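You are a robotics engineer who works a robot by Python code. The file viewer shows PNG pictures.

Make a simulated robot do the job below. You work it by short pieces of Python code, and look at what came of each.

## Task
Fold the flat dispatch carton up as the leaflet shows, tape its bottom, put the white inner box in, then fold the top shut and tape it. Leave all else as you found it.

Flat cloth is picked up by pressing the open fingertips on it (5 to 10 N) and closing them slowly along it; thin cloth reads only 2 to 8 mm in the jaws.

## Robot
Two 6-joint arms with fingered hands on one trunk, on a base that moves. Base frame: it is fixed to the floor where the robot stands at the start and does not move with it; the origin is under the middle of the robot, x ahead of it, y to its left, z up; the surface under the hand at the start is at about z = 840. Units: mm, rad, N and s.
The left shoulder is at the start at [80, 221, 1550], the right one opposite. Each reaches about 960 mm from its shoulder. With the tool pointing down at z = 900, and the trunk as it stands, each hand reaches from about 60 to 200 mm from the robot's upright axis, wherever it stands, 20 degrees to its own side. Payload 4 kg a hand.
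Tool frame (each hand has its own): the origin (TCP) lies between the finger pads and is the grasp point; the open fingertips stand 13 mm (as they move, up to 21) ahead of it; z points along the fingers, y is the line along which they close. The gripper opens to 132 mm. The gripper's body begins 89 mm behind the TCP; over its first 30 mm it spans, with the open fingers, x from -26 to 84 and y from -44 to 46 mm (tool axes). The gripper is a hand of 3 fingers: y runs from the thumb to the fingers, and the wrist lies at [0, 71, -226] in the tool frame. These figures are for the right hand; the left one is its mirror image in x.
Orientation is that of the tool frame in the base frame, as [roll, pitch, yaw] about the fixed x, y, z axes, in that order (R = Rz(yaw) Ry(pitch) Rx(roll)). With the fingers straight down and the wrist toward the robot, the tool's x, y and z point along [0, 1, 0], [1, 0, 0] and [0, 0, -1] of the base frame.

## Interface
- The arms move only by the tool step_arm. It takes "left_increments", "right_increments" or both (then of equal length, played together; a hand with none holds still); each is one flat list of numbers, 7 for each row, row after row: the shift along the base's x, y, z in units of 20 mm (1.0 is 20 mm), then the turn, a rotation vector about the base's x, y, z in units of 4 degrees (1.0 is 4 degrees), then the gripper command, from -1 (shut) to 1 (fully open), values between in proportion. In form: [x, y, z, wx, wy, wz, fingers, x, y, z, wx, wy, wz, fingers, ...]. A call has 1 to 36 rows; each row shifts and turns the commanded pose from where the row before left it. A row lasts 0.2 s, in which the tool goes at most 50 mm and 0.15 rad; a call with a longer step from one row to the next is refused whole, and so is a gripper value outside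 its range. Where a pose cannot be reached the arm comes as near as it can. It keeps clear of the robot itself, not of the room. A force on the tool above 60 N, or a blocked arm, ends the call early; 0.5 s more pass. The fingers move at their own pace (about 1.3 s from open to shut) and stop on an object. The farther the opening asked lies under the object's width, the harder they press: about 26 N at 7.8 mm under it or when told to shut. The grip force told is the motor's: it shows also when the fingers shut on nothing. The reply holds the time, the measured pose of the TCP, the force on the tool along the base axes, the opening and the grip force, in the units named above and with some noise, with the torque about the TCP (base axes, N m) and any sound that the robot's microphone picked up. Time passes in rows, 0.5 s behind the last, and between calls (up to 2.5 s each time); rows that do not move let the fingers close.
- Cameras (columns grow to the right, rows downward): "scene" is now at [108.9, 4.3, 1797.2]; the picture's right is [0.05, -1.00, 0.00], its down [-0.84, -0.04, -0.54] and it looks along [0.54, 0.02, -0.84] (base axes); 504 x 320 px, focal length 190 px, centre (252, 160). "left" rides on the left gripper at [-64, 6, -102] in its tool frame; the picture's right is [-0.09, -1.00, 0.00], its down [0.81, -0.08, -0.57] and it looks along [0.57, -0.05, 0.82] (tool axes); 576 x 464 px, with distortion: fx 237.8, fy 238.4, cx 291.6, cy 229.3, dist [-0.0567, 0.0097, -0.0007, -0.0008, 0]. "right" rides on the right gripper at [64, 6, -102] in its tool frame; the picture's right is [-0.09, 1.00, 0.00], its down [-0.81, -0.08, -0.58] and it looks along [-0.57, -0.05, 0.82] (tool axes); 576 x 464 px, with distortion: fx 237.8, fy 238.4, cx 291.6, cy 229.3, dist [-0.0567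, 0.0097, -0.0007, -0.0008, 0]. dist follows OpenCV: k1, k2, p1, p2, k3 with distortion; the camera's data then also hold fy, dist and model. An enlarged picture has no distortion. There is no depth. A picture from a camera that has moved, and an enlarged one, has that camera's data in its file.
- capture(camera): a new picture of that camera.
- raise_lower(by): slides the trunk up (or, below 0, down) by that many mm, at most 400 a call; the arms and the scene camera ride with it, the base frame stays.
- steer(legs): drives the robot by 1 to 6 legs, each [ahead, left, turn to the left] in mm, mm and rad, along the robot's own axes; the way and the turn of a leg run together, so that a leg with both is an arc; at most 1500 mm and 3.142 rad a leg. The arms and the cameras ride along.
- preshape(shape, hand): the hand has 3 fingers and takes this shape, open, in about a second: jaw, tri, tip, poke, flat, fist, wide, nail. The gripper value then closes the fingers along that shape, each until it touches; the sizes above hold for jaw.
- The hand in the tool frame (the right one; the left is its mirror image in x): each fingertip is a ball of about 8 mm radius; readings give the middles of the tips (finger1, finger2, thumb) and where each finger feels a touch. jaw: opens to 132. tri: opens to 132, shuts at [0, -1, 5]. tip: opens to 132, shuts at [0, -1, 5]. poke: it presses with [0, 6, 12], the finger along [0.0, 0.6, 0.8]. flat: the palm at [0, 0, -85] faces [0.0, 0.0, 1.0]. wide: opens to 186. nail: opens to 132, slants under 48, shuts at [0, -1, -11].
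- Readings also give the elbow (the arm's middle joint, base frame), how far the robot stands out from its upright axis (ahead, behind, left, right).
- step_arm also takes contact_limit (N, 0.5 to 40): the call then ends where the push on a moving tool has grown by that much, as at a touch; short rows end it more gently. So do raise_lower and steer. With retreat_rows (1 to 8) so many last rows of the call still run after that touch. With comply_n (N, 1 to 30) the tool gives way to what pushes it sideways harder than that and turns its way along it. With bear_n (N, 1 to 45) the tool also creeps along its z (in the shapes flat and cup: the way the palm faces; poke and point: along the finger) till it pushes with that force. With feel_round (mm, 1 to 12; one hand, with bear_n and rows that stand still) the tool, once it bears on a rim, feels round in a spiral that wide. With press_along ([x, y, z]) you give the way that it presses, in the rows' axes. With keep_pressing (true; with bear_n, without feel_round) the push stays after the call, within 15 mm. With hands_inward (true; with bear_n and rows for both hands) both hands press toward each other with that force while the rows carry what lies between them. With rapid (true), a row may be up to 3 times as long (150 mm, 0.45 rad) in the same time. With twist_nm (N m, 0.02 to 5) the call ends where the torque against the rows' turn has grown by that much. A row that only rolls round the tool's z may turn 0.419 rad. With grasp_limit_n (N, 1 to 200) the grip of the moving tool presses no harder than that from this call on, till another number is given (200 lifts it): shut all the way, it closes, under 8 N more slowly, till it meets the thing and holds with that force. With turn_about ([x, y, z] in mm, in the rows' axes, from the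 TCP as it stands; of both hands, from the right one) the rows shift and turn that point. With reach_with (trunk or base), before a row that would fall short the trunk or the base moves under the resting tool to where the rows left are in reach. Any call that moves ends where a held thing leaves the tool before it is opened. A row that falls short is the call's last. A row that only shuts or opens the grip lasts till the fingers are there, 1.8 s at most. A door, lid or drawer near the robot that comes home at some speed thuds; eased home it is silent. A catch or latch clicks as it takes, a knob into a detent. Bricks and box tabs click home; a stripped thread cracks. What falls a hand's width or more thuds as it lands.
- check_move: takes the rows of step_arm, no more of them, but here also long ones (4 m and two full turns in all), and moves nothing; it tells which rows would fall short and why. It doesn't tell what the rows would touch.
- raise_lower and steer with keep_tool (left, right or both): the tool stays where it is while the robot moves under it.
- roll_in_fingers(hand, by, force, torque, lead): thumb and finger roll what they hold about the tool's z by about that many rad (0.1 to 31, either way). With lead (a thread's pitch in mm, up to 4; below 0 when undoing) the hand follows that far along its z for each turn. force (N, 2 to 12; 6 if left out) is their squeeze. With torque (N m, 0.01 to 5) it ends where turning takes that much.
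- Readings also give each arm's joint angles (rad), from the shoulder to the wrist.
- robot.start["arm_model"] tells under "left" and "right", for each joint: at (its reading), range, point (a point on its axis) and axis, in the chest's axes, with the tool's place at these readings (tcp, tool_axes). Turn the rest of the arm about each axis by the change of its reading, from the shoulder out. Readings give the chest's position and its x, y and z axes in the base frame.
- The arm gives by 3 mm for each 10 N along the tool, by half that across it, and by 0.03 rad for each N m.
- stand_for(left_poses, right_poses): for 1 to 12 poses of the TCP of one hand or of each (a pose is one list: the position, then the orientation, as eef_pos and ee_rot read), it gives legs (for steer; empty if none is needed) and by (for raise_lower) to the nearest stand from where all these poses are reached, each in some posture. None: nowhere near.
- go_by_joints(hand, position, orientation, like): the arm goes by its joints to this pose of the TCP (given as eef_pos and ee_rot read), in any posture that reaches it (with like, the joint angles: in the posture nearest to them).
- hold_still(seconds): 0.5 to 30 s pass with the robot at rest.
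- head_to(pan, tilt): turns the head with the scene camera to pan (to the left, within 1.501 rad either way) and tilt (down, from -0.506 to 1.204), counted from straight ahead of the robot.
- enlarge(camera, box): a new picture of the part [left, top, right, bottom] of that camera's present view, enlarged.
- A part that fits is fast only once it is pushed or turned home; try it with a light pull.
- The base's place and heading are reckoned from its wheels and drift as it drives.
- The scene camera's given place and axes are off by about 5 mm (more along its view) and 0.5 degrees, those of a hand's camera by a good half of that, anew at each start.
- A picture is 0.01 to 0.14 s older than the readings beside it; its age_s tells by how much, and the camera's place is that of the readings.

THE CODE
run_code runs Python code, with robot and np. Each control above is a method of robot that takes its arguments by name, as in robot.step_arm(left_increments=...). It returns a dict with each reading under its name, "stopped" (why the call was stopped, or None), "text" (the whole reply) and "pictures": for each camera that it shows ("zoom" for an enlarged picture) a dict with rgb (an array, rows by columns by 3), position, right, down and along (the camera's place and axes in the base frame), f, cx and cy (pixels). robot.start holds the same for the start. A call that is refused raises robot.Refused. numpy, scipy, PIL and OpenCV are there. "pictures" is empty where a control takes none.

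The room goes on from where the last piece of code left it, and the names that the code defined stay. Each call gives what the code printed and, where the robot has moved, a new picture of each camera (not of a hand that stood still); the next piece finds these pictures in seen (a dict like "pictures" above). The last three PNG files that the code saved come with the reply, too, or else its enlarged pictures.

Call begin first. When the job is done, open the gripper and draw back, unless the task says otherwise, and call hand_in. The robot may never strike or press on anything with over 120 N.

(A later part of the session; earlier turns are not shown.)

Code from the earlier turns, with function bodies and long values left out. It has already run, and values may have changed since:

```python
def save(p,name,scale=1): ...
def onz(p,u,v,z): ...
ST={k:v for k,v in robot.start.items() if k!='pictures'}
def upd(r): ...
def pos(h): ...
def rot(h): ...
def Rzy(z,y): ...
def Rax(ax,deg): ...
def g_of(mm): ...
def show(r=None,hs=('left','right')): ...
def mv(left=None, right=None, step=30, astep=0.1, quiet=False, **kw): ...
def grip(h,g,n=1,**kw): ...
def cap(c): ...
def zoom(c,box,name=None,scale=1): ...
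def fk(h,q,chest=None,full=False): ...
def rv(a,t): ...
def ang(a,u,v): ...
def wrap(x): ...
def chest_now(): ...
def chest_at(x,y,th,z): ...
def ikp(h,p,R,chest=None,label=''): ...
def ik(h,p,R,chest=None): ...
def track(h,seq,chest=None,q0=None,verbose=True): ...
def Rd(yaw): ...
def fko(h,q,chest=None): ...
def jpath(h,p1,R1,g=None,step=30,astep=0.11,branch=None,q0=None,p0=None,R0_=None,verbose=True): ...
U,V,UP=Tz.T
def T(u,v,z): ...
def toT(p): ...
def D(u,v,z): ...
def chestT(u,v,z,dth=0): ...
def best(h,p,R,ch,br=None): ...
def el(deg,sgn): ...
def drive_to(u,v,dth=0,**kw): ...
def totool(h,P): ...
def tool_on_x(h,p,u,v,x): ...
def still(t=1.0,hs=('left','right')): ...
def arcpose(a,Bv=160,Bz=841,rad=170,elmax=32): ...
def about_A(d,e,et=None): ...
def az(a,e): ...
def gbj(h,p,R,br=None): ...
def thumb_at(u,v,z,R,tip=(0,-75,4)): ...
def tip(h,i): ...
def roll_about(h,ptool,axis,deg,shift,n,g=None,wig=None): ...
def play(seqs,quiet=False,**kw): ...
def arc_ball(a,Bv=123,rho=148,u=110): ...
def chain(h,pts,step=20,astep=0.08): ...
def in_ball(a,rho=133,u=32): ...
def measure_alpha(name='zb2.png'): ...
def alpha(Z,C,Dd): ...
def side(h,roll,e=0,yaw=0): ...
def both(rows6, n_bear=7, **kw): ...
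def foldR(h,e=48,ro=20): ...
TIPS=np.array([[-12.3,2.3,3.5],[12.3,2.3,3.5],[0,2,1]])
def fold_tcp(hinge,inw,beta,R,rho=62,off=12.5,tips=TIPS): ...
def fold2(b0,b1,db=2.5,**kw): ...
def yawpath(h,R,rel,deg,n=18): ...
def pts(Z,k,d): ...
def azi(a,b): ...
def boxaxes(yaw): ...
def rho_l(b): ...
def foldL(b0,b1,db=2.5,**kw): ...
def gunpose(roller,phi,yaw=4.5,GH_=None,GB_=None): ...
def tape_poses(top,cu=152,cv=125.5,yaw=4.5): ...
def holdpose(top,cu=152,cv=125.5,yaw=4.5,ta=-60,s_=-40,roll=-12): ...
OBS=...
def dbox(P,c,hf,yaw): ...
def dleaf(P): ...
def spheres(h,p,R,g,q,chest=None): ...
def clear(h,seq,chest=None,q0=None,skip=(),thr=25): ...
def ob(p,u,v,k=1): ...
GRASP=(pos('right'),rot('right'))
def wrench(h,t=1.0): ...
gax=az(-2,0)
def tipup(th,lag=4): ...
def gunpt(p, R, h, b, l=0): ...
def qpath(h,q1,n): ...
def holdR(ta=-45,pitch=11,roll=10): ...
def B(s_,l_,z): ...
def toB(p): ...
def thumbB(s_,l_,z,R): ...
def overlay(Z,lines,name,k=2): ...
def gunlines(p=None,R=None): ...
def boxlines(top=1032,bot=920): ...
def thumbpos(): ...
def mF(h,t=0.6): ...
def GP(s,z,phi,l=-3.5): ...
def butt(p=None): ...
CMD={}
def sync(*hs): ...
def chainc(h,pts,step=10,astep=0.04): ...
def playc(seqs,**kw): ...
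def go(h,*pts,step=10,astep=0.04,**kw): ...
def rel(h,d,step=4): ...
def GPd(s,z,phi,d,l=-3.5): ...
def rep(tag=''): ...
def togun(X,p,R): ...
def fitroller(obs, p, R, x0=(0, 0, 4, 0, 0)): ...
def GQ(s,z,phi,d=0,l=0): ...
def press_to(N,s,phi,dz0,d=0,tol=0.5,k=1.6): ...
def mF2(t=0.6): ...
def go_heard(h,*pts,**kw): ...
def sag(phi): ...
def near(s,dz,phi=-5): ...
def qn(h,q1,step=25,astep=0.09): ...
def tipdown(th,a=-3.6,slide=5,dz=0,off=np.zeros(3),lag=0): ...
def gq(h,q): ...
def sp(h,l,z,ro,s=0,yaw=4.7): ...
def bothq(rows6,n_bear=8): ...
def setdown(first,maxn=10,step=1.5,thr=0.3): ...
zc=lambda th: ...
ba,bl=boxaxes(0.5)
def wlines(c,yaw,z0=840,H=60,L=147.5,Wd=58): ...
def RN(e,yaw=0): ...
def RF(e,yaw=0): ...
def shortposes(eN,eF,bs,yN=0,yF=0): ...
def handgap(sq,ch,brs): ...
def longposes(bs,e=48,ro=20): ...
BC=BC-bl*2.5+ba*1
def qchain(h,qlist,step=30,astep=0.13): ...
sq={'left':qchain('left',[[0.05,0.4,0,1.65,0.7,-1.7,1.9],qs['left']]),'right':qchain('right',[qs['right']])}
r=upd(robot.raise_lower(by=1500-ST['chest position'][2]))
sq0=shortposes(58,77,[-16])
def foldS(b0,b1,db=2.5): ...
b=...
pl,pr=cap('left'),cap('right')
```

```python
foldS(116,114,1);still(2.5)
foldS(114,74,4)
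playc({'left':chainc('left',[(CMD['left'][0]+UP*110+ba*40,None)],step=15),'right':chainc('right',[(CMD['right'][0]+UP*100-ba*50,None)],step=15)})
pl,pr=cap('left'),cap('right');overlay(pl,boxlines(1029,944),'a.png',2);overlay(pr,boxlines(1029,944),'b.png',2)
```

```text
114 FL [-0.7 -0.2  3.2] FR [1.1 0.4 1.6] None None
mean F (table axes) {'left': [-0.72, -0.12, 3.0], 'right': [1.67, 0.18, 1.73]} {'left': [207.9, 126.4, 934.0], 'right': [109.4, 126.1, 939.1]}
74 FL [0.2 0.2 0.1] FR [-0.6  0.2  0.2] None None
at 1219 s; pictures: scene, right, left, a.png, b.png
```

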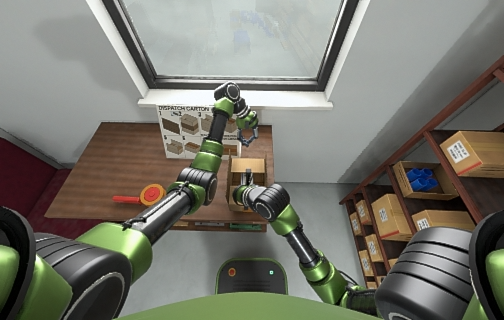

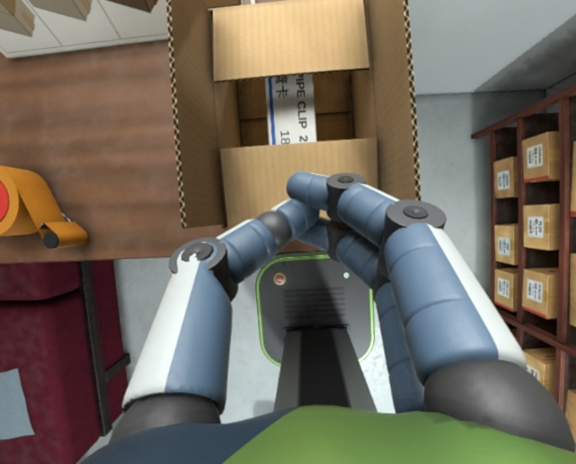

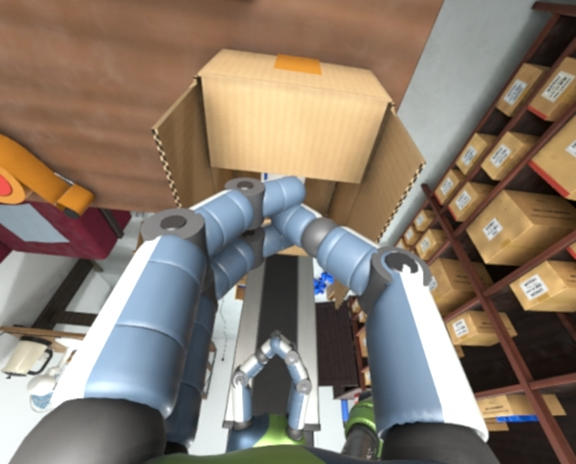

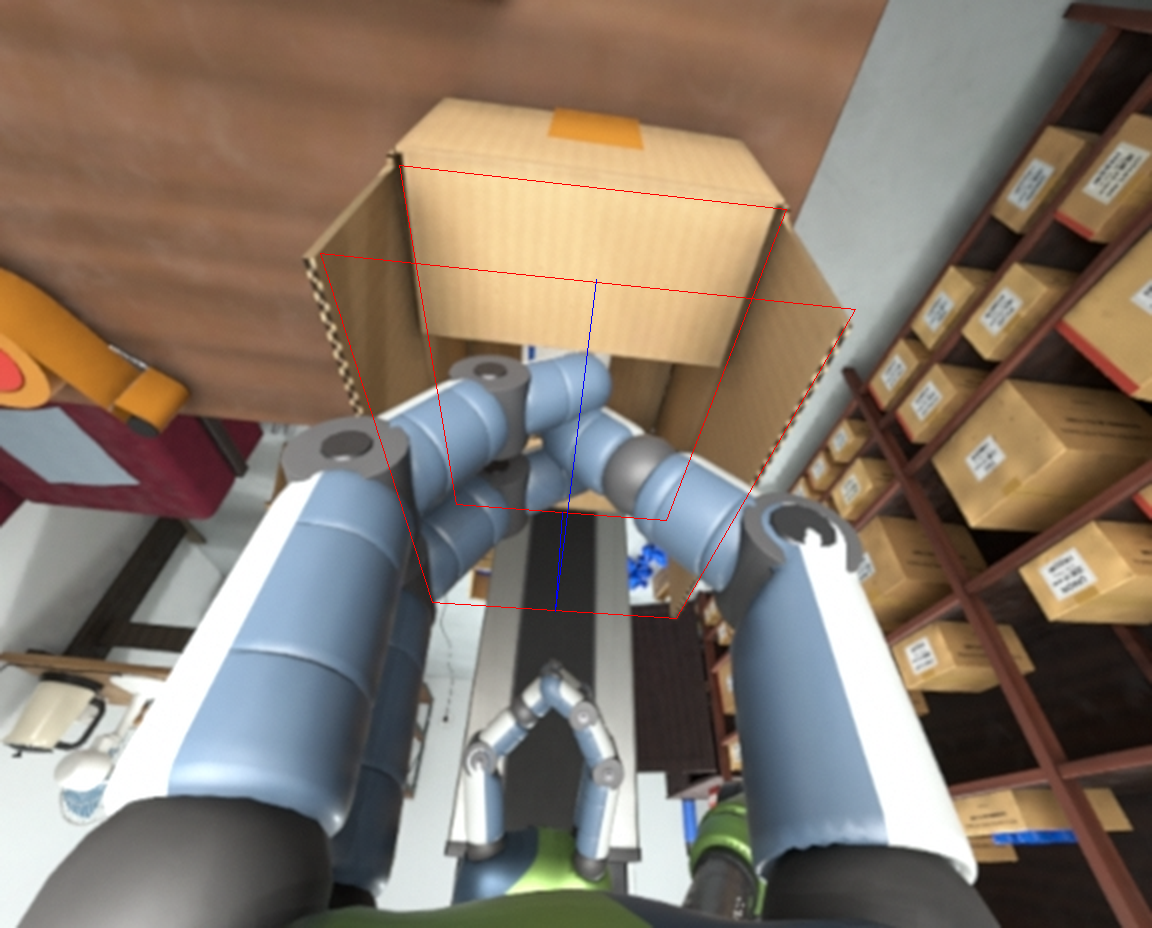

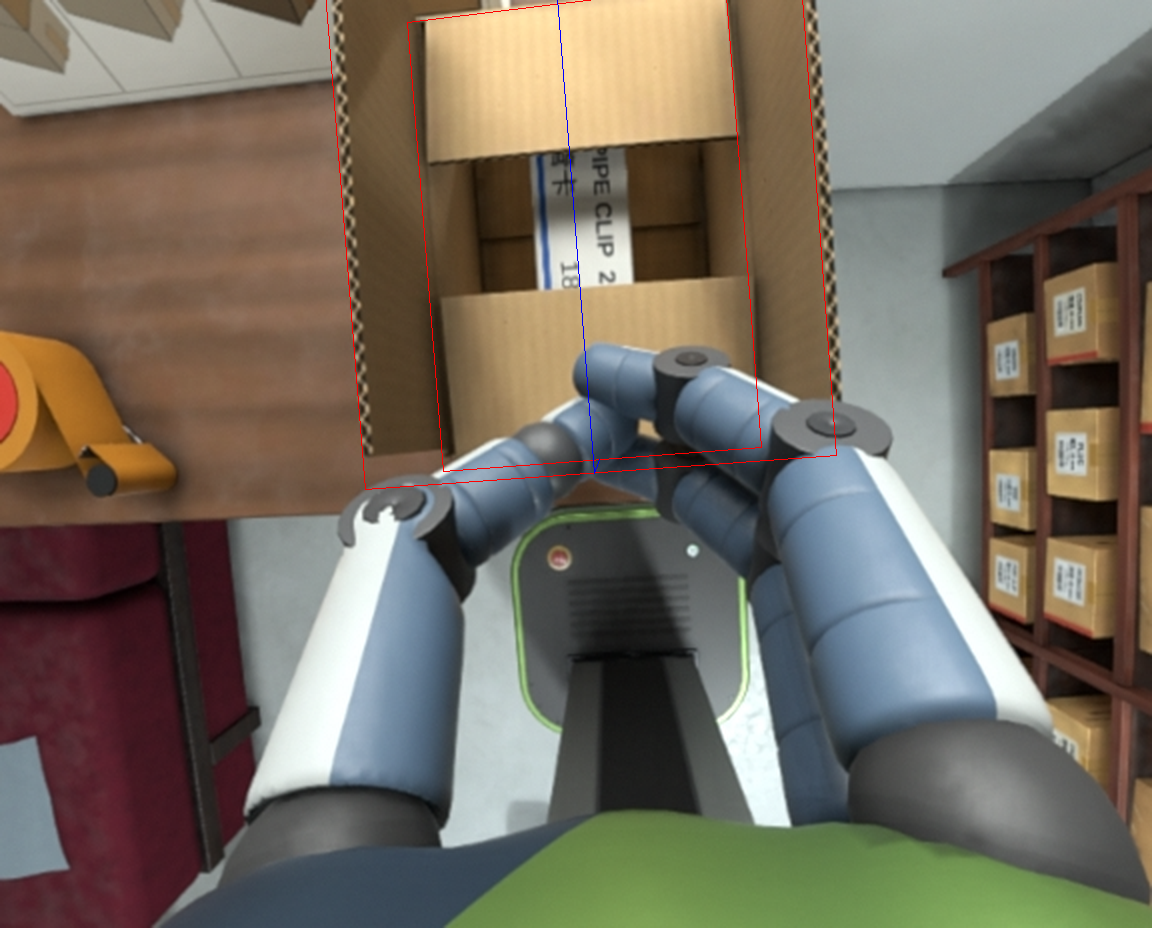

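```python
BC=BC+ba*4
for k in ('flapL','flapR','wallN','wallF'): OBS.pop(k,None)
c=toT(BC);OBS['carton']=((c[0],c[1],936),(124,90,96),0.5)
sq0=longposes([-18])
qs={h:best(h,sq0[h][0][0]+UP*70,sq0[h][0][1],None,-1)[1] for h in sq0};print(qs,[toB(sq0[h][0][0]) for h in sq0])
sq={h:qchain(h,[qs[h]]) for h in qs}
for h in sq: print(h,len(sq[h]),[toB(x[0]).round() for x in sq[h][::3]]);clear(h,sq[h],thr=40);track(h,sq[h])
n=max(len(s) for s in sq.values());pad={h:sq[h]+[sq[h][-1]]*(n-len(sq[h])) for h in sq}
print(handgap(pad,None,(-1,-1)))
```

```text
{'left': array([ 0.2,  0. ,  0. ,  2. ,  0.5, -1.4, -2.6]), 'right': array([ 0.1,  0. ,  0. ,  2. ,  0.4, -1.4, -2.5])} [array([ -0. , 128.3, 999.3]), array([   0. , -128.3,  999.3])]
left 36 [array([ 120.,    8., 1078.]), array([ 156.,   23., 1069.]), array([ 186.,   33., 1072.]), array([ 207.,   39., 1086.]), array([ 214.,   40., 1105.]), array([ 208.,   38., 1124.]), array([ 188.,   36., 1139.]), array([ 157.,   36., 1146.]), array([ 120.,   41., 1142.]), array([  82.,   52., 1129.]), array([  46.,   73., 1108.]), array([  16.,  103., 1084.])]
left clearance {('carton', 'tip'): (27, 2)}
left min margin 0.19 at 0/36 [-0.2, 0.67, 0.0, 1.22, 0.75, -1.82, 1.97] jump 0.14 end [0.17, 0.03, 0.0, 2.02, 0.46, -1.42, -2.62]
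right 32 [array([ -96.,   -4., 1087.]), array([ -48.,  -13., 1108.]), array([ -10.,  -15., 1131.]), array([  16.,  -11., 1153.]), array([  31.,   -5., 1168.]), array([  36.,    1., 1174.]), array([  32.,    1., 1170.]), array([  24.,   -8., 1155.]), array([  14.,  -29., 1132.]), array([   5.,  -63., 1105.]), array([   0., -110., 1078.])]
right clearance {('carton', 'tip'): (34, 30)}
right min margin 0.23 at 0/32 [-0.68, -0.22, 0.0, 2.34, 0.26, -1.29, 1.95] jump 0.15 end [0.05, 0.03, 0.0, 2.03, 0.4, -1.39, -2.54]
(43, 'cam', 'tip')
at 1219 s; pictures: none, as the robot has not moved
```

```python
r=upd(robot.raise_lower(by=70));sync()
sr=qchain('right',[qs['right']]);pad={'right':sr,'left':[(*CMD['left'],-1)]*len(sr)};print(handgap(pad,None,(-1,-1)))
sl=qchain('left',[qs['left']]);pad={'left':sl,'right':[(*CMD['right'],-1)]*len(sl)};print(handgap(pad,None,(-1,-1)))
pad={'left':sl,'right':[sr[-1]]*len(sl)};print(handgap(pad,None,(-1,-1)))
clear('left',sl,thr=60);clear('right',sr,thr=60)
```

```text
(30, 'blk', 'tip')
(47, 'elbow', 'palm')
(135, 'kn', 'tip')
left clearance ok
right clearance ok
at 1220 s; pictures: scene, right, left
```

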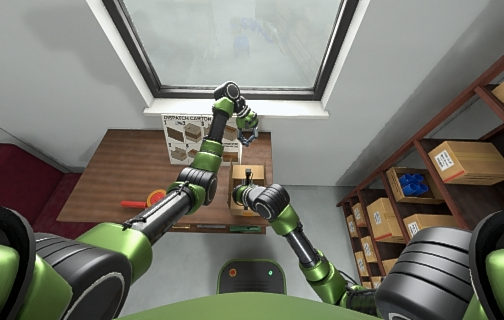

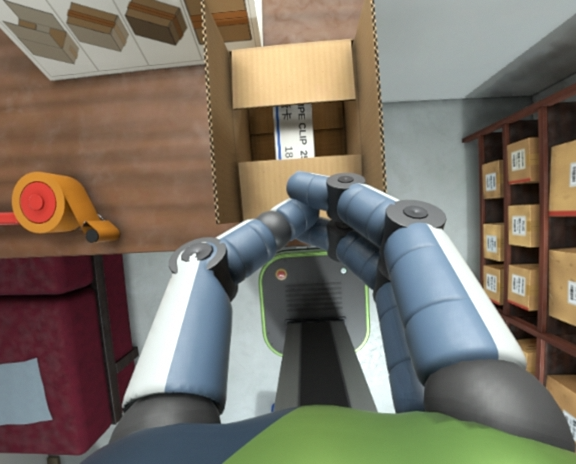

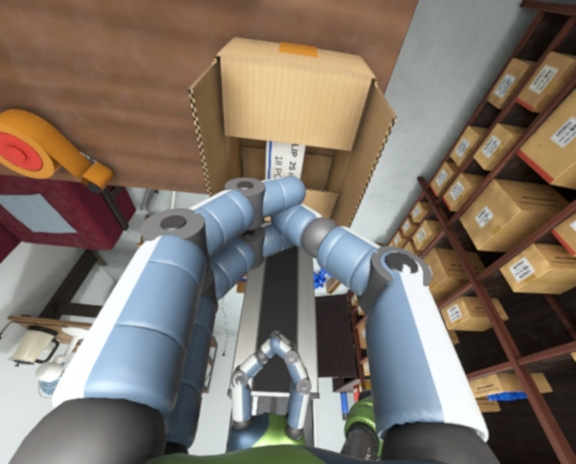

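```python
q=np.array(ST['right_joint angles']);qa=q.copy();qa[0]=-0.05
sr=qchain('right',[qa,qs['right']]);pad={'right':sr,'left':[(*CMD['left'],-1)]*len(sr)};print(handgap(pad,None,(-1,-1)),[toB(x[0]).round() for x in sr[::6]]);clear('right',sr,thr=60)
playc({'right':sr});playc({'left':sl})
r=upd(robot.raise_lower(by=1500-ST['chest position'][2]));sync();show(r);print(toB(pos('left')),toB(pos('right')))
Z1=zoom('scene',[200,130,300,220],'a.png',2);overlay(Z1,boxlines(1029,840)+boxlines(944,944),'a.png')
```

```text
(64, 'kn', 'tip') [array([ -98.,  -24., 1149.]), array([ -39., -186., 1148.]), array([   7., -259., 1172.]), array([  63., -238., 1214.]), array([  88., -180., 1240.]), array([  74., -121., 1232.]), array([  36.,  -95., 1194.]), array([   4., -120., 1144.])]
right clearance ok
left p [ 745.3  -84.9 1068.6] z [0.07, -0.66, -0.75] y [-0.91, -0.35, 0.23] F [0.5, 0.7, -0.2] T [-0.03, 0.0, -0.01] open 0.0 gf 26.2 q [0.16, 0.02, 0.0, 2.03, 0.45, -1.42, -2.62]
right p [ 769.2 -340.1 1069.8] z [-0.07, 0.66, -0.74] y [-0.96, 0.16, 0.23] F [0.2, 0.4, -0.5] T [0.01, -0.01, 0.01] open 0.0 gf 26.0 q [0.06, 0.03, 0.0, 2.02, 0.41, -1.39, -2.55]
[   3.3  128.5 1068.6] [   2.6 -127.8 1069.8]
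at 1240 s; pictures: scene, right, left, a.png
```

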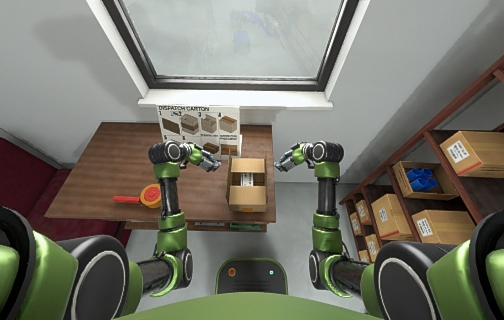

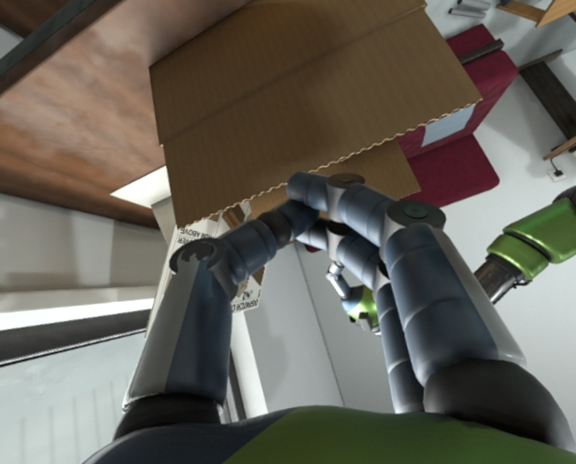

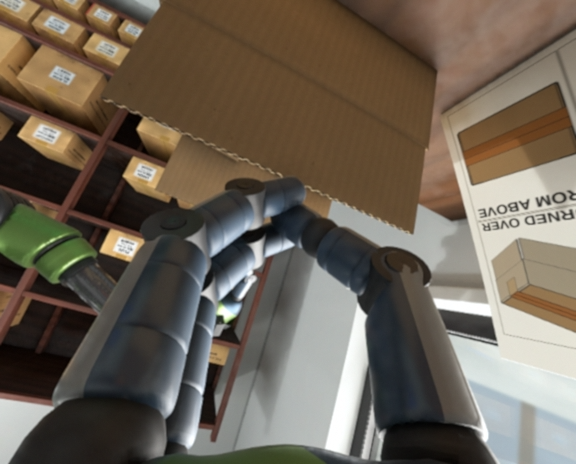

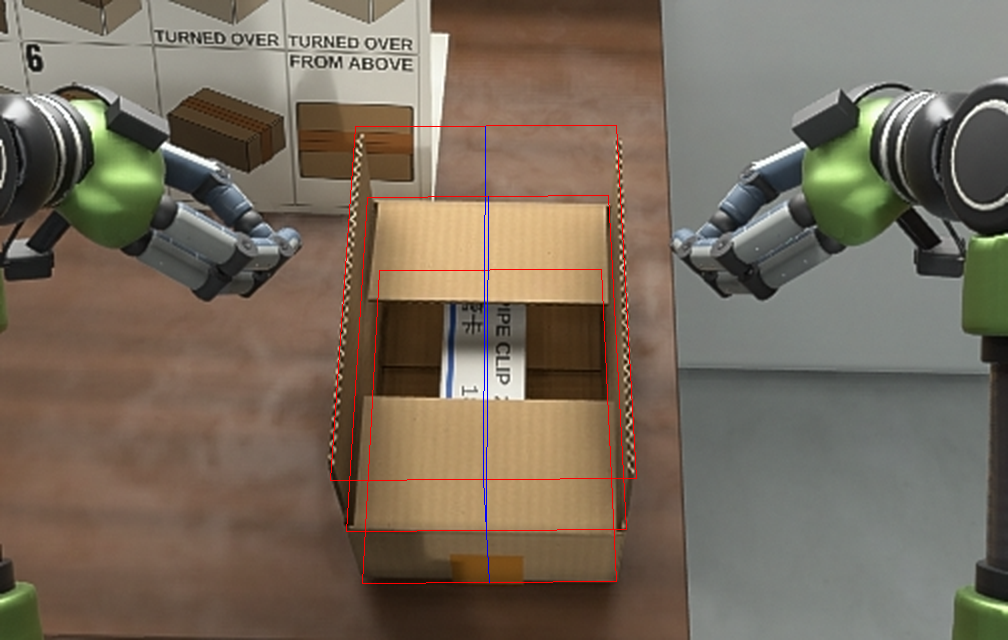

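```python
sq0=longposes([-18]);playc({h:chainc(h,[sq0[h][0]],step=12) for h in sq0})
def foldLg(b0,b1,db=2.5):
    bs=np.arange(b0,b1+0.01*np.sign(b1-b0),db*np.sign(b1-b0))[1:]
    r=playc(longposes(bs));FL,FR=mF2(0.5);print(b1,'FL',FL,'FR',FR);return FL,FR
foldLg(-18,2);foldLg(2,22);foldLg(22,52);foldLg(52,77)
Z1=zoom('scene',[200,130,300,220],'a.png',2)
```

```text
2 FL [-1.1  1.2 -0.3] FR [-0.4 -0.8 -0.1]
22 FL [ 0.2  6.4 -0.5] FR [-0.7 -6.6  0.2]
52 FL [-0.6  5.1  2. ] FR [-0.3 -5.5  2.2]
77 FL [0.7 3.6 4.7] FR [-2.  -3.3  5.5]
at 1254 s; pictures: scene, right, left, a.png
```

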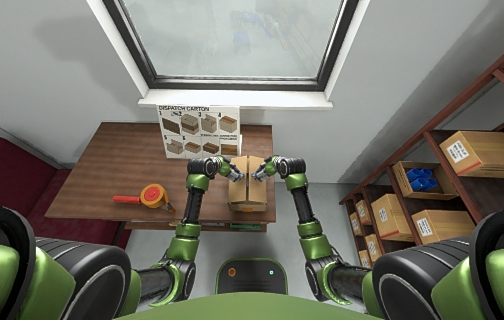

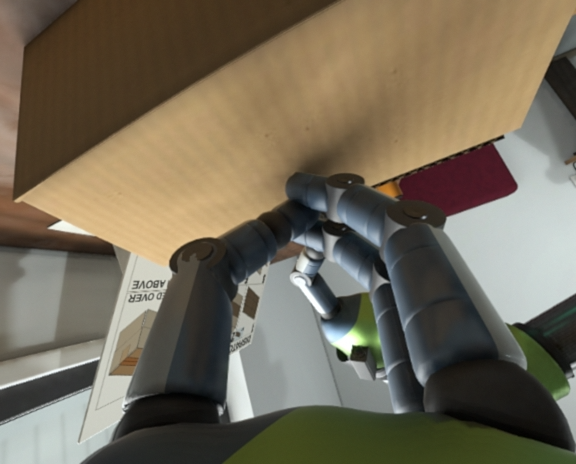

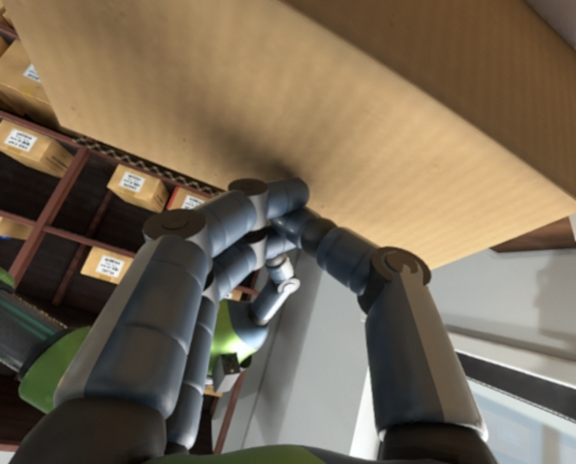

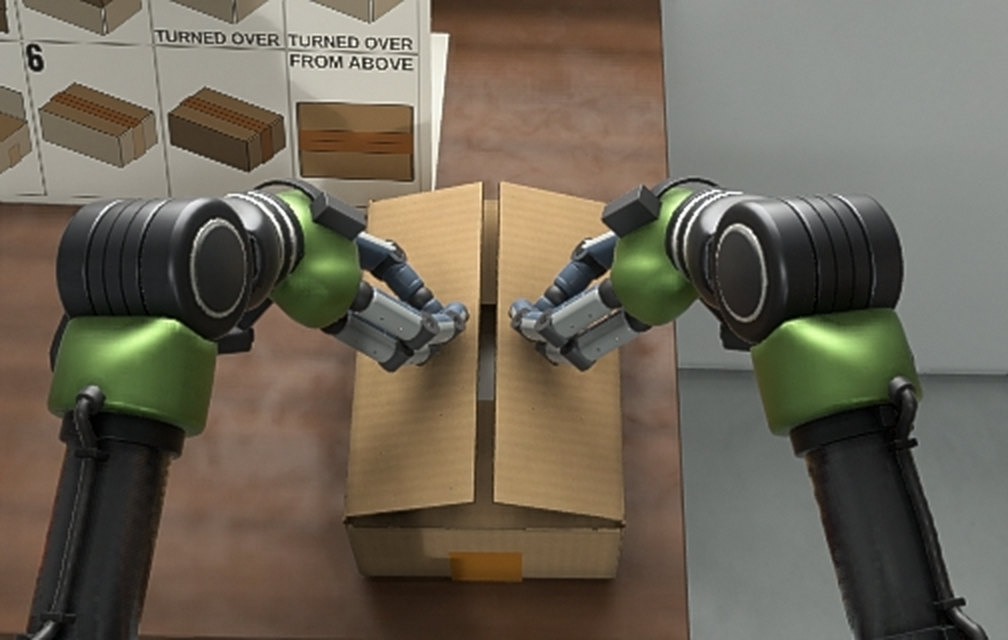

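```python
b=77;FL,FR=foldLg(77,87);b=87
while b<103 and min(FL[2],FR[2])<11 and max(FL[2],FR[2])<16:
    FL,FR=foldLg(b,b+2,2);b+=2
still(3.0)
print([toB(pos(h)+rot(h)@TIPS[i]).round(1) for h in ('left','right') for i in range(3)])
Z1=zoom('scene',[200,130,300,220],'a.png',2)
foldLg(b,b-36,4)
playc({'left':chainc('left',[(CMD['left'][0]+UP*80+bl*90,None)],step=15),'right':chainc('right',[(CMD['right'][0]+UP*80-bl*90,None)],step=15)})
Z1=zoom('scene',[205,140,295,220],'b.png',2)
```

```text
87 FL [ 1.2 -0.1  5.4] FR [-0.9  0.2  5.7]
89 FL [ 1.  -1.6  5.6] FR [-0.4  1.5  6.1]
91 FL [0.2 0.1 4.3] FR [-0.2  0.2  4.9]
93 FL [ 1.3 -0.8  4.3] FR [0.6 0.3 4.8]
95 FL [ 1.5 -0.1  4.6] FR [1.3 1.1 5.2]
97 FL [0.5 0.8 4.3] FR [ 0.1 -0.3  4.5]
99 FL [-0.1  0.8  4.9] FR [0.8 0.1 6.4]
101 FL [-1.   1.9  8.9] FR [-0.6 -0.8  8.8]
103 FL [-0.9  1.3 11. ] FR [-0.4 -1.3 12.7]
mean F (table axes) {'left': [-0.81, 1.19, 10.75], 'right': [-0.61, -1.55, 12.53]} {'left': [162.6, 154.5, 963.4], 'right': [164.7, 98.8, 963.5]}
[array([ -7.4,  34.1, 953.5]), array([  0.8,  17. , 969.1]), array([ -3. ,  27.3, 963.1]), array([  2.5, -15.7, 969.2]), array([ -5.7, -32.9, 953.6]), array([ -1.3, -26. , 963.2])]
67 FL [ 0.1  0.1 -0.1] FR [ 0.3 -0.2  0.3]
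at 1272 s; pictures: scene, right, left, a.png, b.png
```

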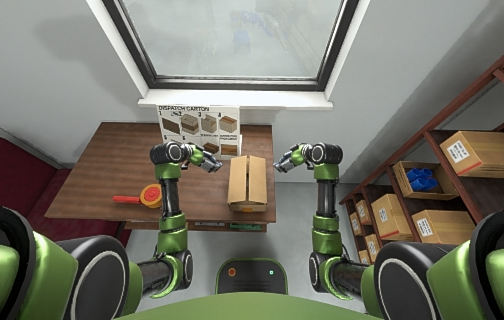

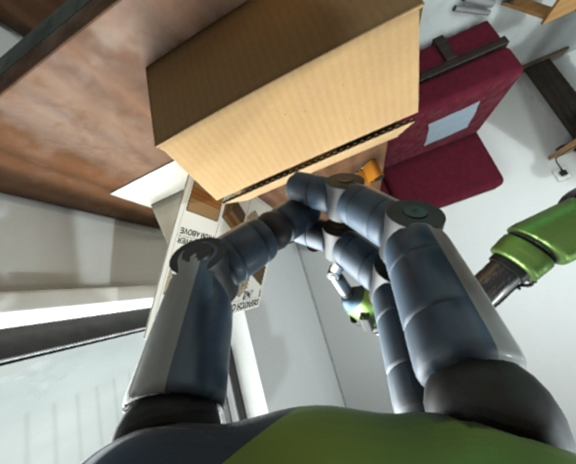

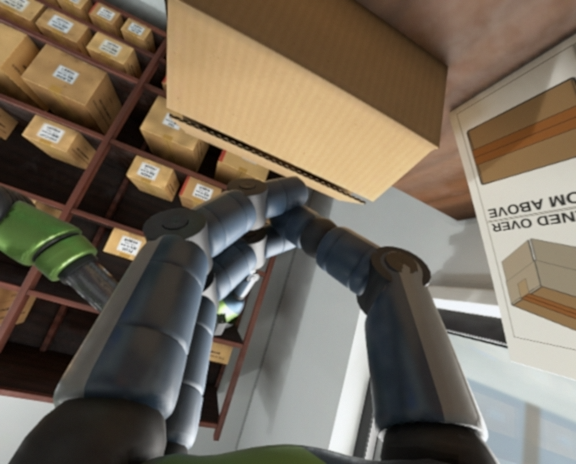

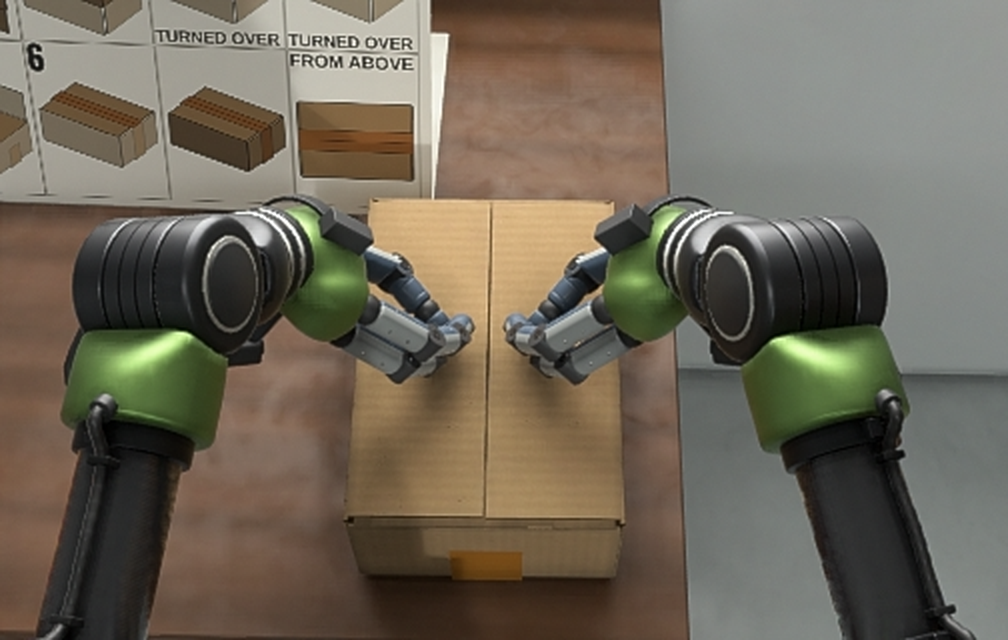

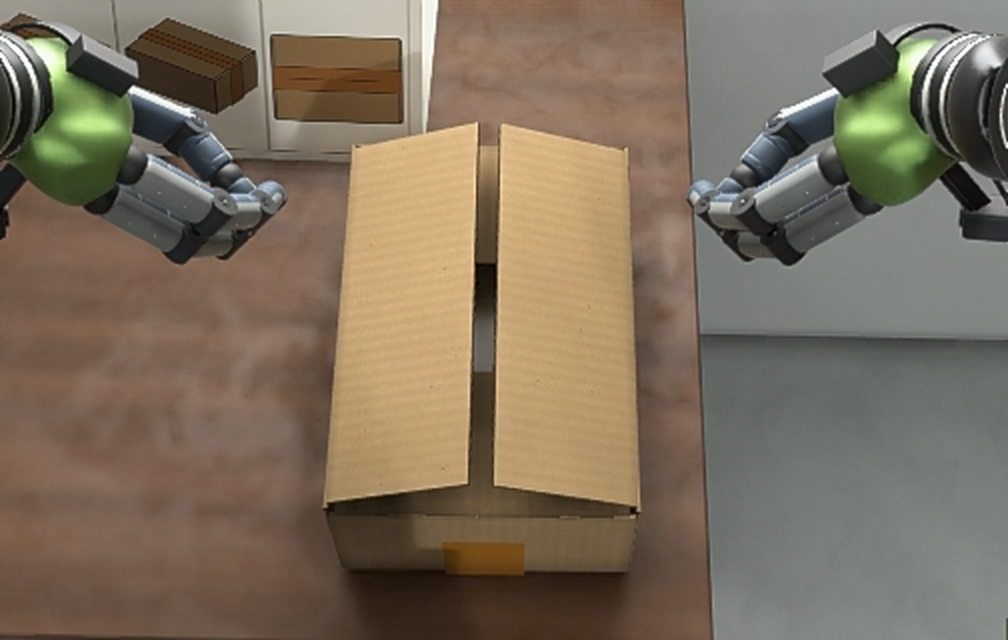

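```python
c=toT(BC);OBS['carton']=((c[0],c[1],908),(124,88,69),0)
r=upd(robot.raise_lower(by=1576-ST['chest position'][2]));sync()
sl=[(p,R,1.0) for p,R,g in qchain('left',[[1.25,-0.15,0,2.2,0.88,-1.9,-0.2]],35,0.14)];print([toT(x[0]).round() for x in sl[::4]]);clear('left',sl,thr=50)
playc({'left':sl})
r=drive_to(-450,400,0);sync()
Rk=GRASP[1]
q1=best('right',T(79.5,677,975),Rk,chestT(-450,400,1400,0),-1)[1]
sr=[(p,R,g_of(60)) for p,R,g in qchain('right',[q1],30,0.12)];print([toT(x[0]).round() for x in sr[::4]]);clear('right',sr,thr=50)
playc({'right':sr})
r=upd(robot.raise_lower(by=1400-ST['chest position'][2]));sync();show(r)
pr=cap('right');save(pr,'a.png',2)
```

```text
[array([ 161.,  258., 1147.]), array([ 163.,  303., 1175.]), array([ 164.,  363., 1201.]), array([ 156.,  435., 1219.]), array([ 129.,  512., 1225.]), array([  82.,  583., 1218.])]
left clearance ok
left p [ 446.4  553.9 1206.1] z [0.9, 0.34, -0.28] y [-0.03, 0.68, 0.73] F [-0.4, 0.0, -0.9] T [0.03, 0.03, 0.0] open 131.6 gf 0.0 q [1.26, -0.16, 0.0, 2.2, 0.88, -1.9, -0.2]
right p [ 632.4  -56.4 1142.6] z [-0.06, 0.67, -0.74] y [-0.96, 0.16, 0.22] F [-0.6, 0.4, 0.2] T [0.02, -0.03, -0.06] open 0.0 gf 25.7 q [0.05, 0.02, 0.0, 2.04, 0.4, -1.38, -2.54]
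[114.4, 2.9, 0.088]
[array([  67.,  307., 1134.]), array([ 102.,  375., 1111.]), array([ 119.,  459., 1104.]), array([ 112.,  554., 1114.]), array([  80.,  651., 1139.])]
right clearance ok
left p [ 448.3  553.2 1032.1] z [0.9, 0.34, -0.28] y [-0.03, 0.68, 0.73] F [-0.2, 0.3, 0.0] T [-0.03, 0.0, 0.01] open 131.6 gf 0.1 q [1.26, -0.16, 0.0, 2.21, 0.88, -1.9, -0.2]
right p [610.7 321.9 972.5] z [-0.01, 0.01, -1.0] y [-1.0, -0.05, 0.01] F [0.7, 0.0, -0.4] T [0.0, -0.01, 0.03] open 59.2 gf 0.1 q [-0.93, 0.74, 0.0, 1.1, -0.56, -1.42, -2.2]
at 1288 s; pictures: scene, right, left, a.png
```

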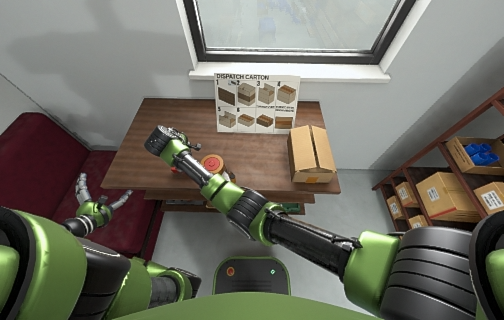

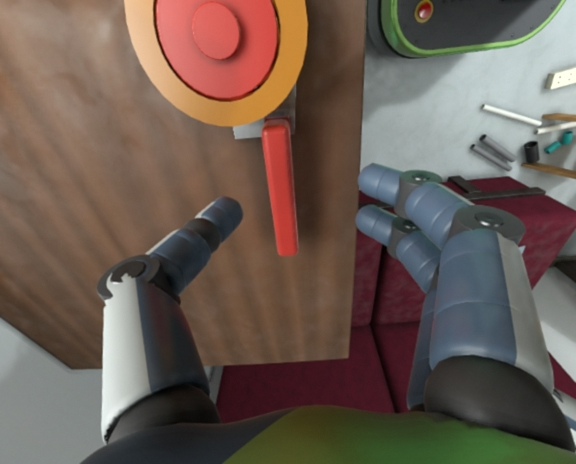

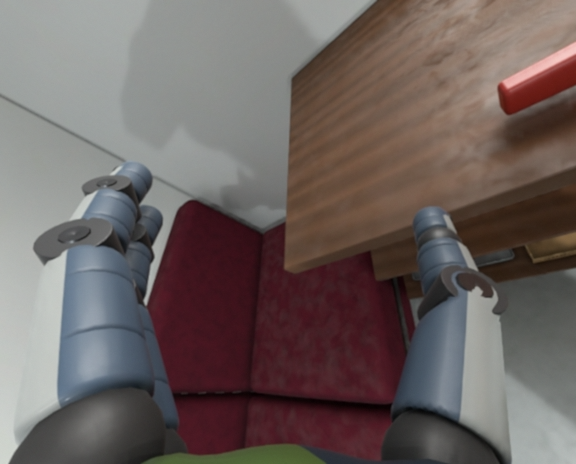

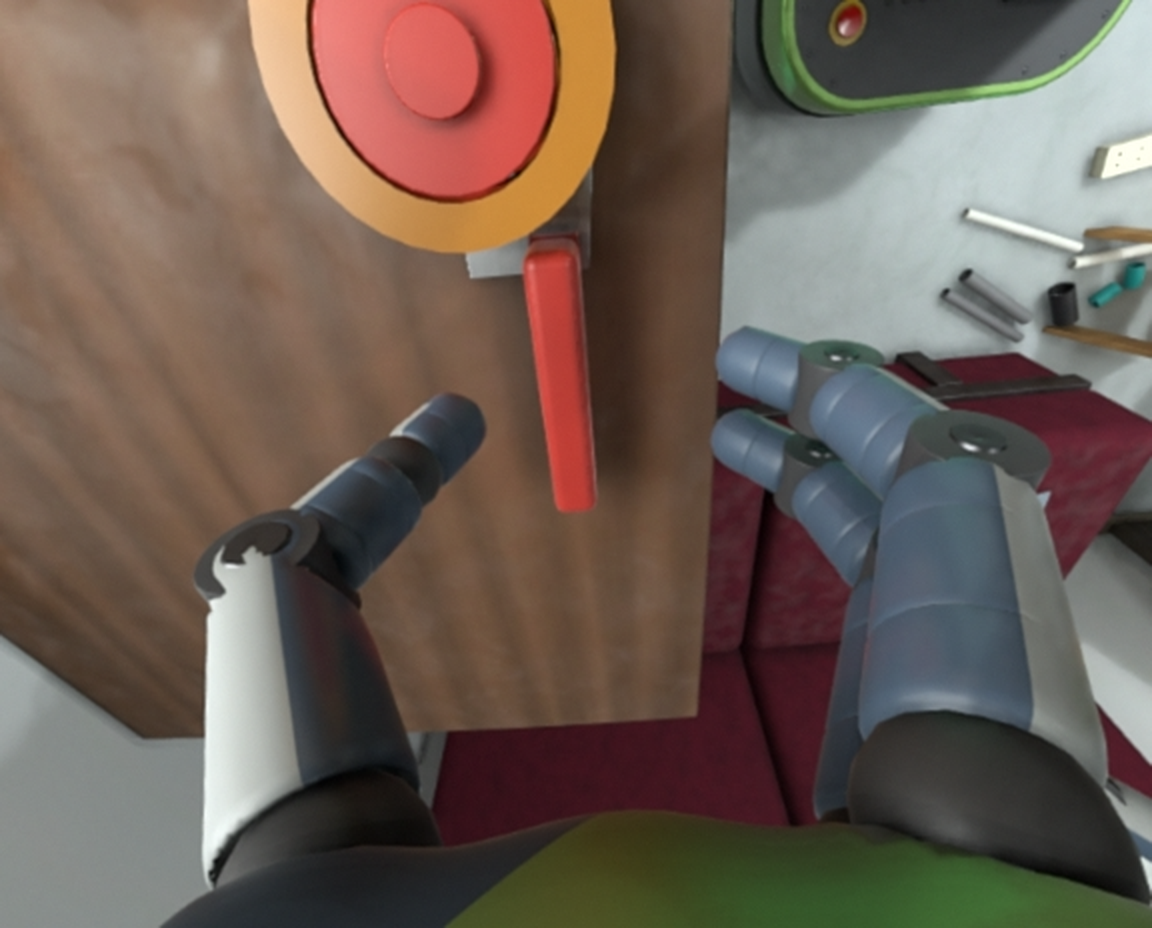

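```python
a_,b_=[toT(onz(pr,u/2,v/2,888)) for u,v in ((551,254),(574,510))];hub=toT(onz(pr,432/2,59/2,903));print(a_,b_,hub,toT(onz(pr,722/2,300/2,840)))
hd=(b_-a_)/np.linalg.norm(b_-a_);hyaw=-np.degrees(np.arctan2(hd[0],hd[1]));print(hyaw)
gp=a_+hd*((hub-a_)[:2]@hd[:2]+82);print(gp)
Rk2=Rax(UP,hyaw)@Rzy(-UP,-U)
go('right',(T(gp[0],gp[1],905),Rk2),step=12)
pr2=cap('right');save(pr2,'a.png',2)
```

```text
[ 76.8 645.6 888. ] [ 86.3 769.8 888. ] [ 99.7 586.  903. ] [  1.5 687.2 840. ]
-4.395433963082596
[ 78.6 669.9 888. ]
at 1290 s; pictures: scene, right, a.png
```

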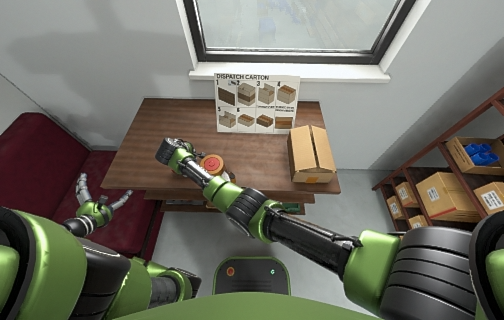

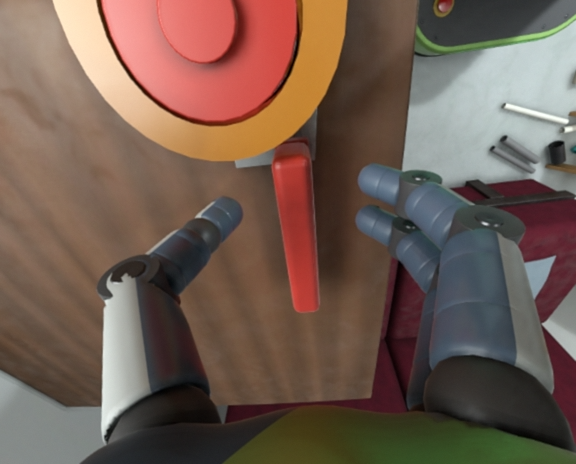

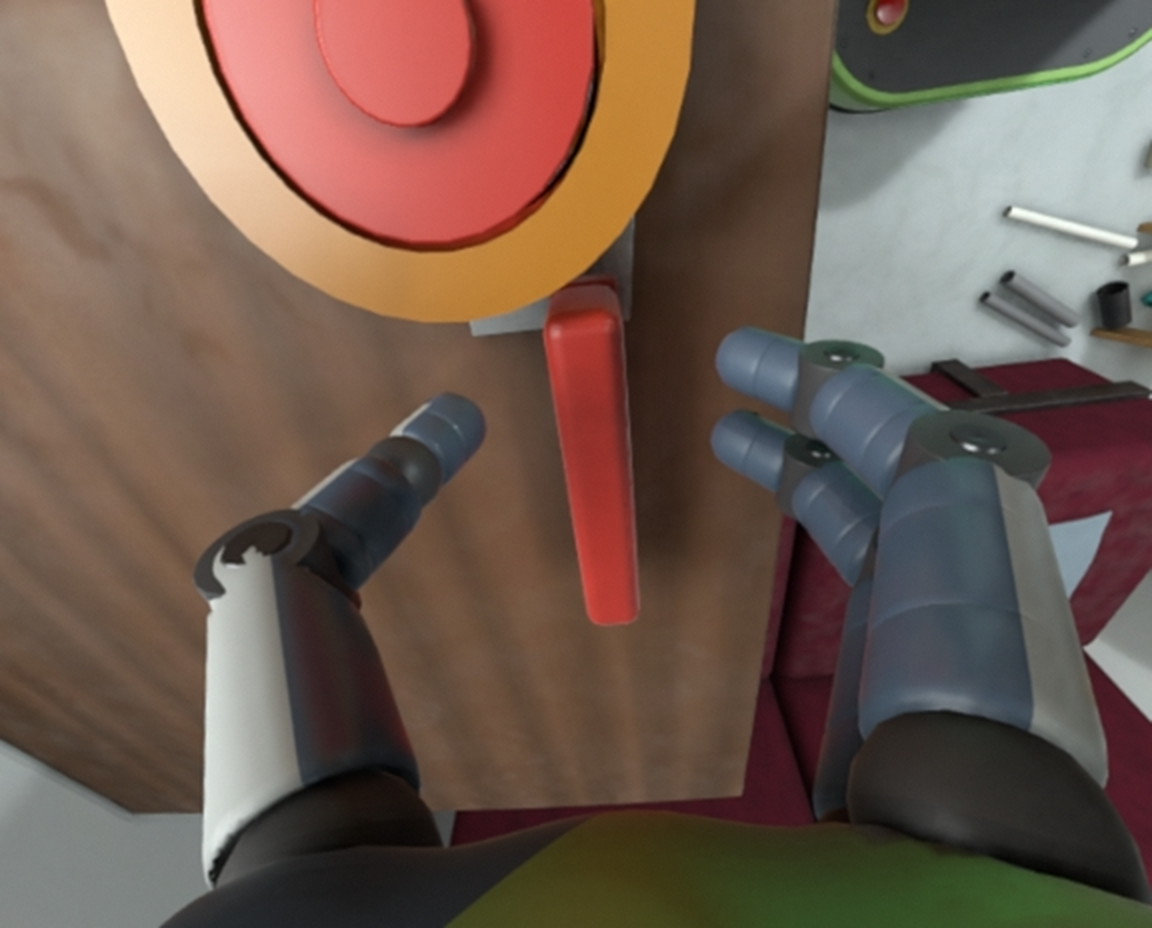

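```python
a_,b_=[toT(onz(pr2,u/2,v/2,888)) for u,v in ((583,312),(612,622))];print(a_,b_,toT(onz(pr2,394/2,40/2,903)),toT(pos('right')))
go('right',(T(gp[0]+0.5,gp[1]+0.5,872),Rk2,g_of(44)),step=6);print(mF('right'),toT(pos('right')))
playc({'right':[(*CMD['right'],g_of(24))]*2})
r=playc({'right':[(*CMD['right'],-1.0)]*2},grasp_limit_n=200);show(r,('right',))
GRASP2=(pos('right').copy(),rot('right').copy())
save(cap('right'),'a.png',2)
```

```text
[ 77.4 643.8 888. ] [ 86. 767. 888.] [100.1 588.1 903. ] [ 80.4 670.1 905.3]
[0.2 0.1 0.1] [ 79.7 670.6 873.4]
right p [623.  321.8 873.3] z [0.0, -0.0, -1.0] y [-1.0, -0.02, -0.0] F [0.4, -1.1, 0.1] T [0.02, 0.07, 0.02] open 19.3 gf 25.8 q [-0.92, 0.78, 0.0, 0.74, -0.63, -1.16, -2.0]
left_mean force: [0.09, 0.06, -0.17] | right_mean force: [0.04, 0.26, 0.18] | right_touch: [[11.9, 11.9, 4.0], [-11.8, 11.6, 5.4], [0.4, -11.0, 3.3]] | right joints allow a turn about the tool's z of: [0.349, -0.698]
at 1296 s; pictures: scene, right, a.png
```

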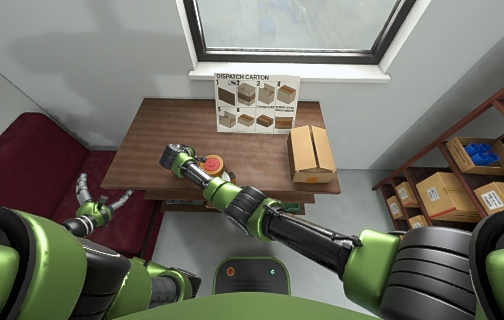

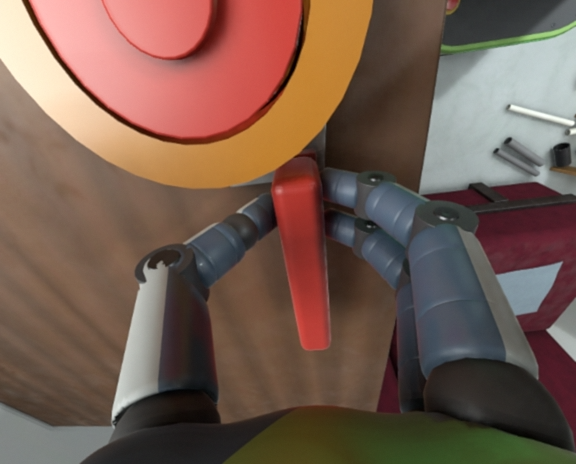

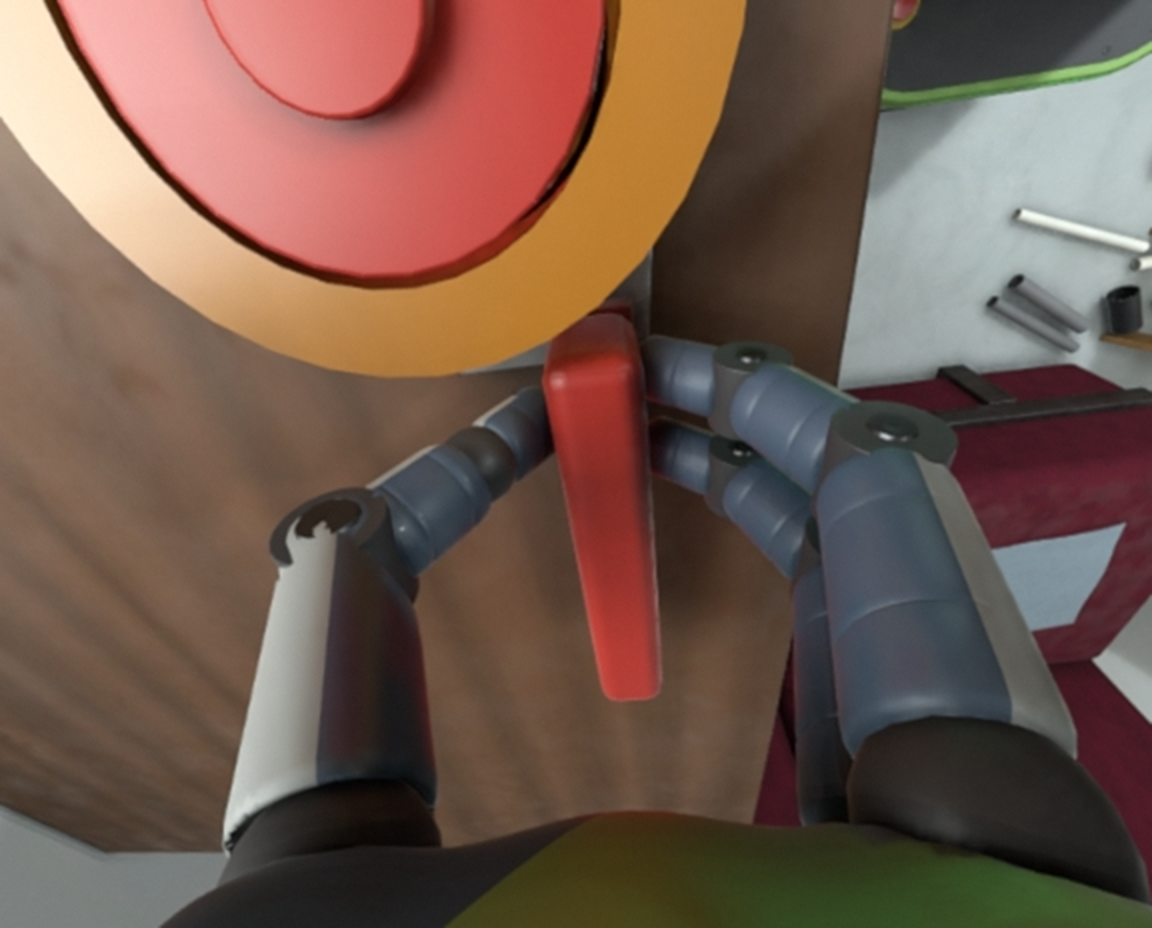

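```python
gax2=Rax(UP,-2.4)@gax;Pv2=T(33,477,840);relg2=GRASP2[0]-Pv2
def tipup2(th,lag=3,dz=0): return (Pv2+Rax(gax2,th+1e-6)@relg2+UP*dz,Rax(gax2,th-lag*min(1,th/8)+1e-6)@GRASP2[1],-1.0)
playc({'right':[tipup2(t) for t in np.arange(1,9,1.5)]});print(mF('right'))
playc({'right':[tipup2(t) for t in np.arange(10,60.1,2.5)]});print(mF('right'),butt())
playc({'right':[tipup2(t,dz=(t-60)*4) for t in np.arange(62,72.1,2)]});print(mF('right'),butt())
go('right',(T(60,575,1140),Rax(gax2,88)@GRASP2[1]),step=12,astep=0.05);print(mF('right'),butt());show(None,('right',))
```

```text
[-0.2  0.1 -3.3]
[-0.2  0.2 -3.8] (np.float64(310.6), 363, np.float64(302.4))
[ 0.   0.2 -4.1] (np.float64(309.3), 361, np.float64(303.6))
[ 0.2 -0.1 -4.2] (np.float64(309.2), 355, np.float64(304.6))
right p [ 612.3  226.  1139.1] z [-0.0, 1.0, -0.05] y [-1.0, -0.0, -0.01] F [-0.8, 0.1, -4.2] T [-0.04, 0.11, -0.01] open 19.2 gf 26.3 q [-0.48, 0.08, 0.0, 1.97, 0.59, -0.58, -2.12]
at 1309 s; pictures: scene, right
```

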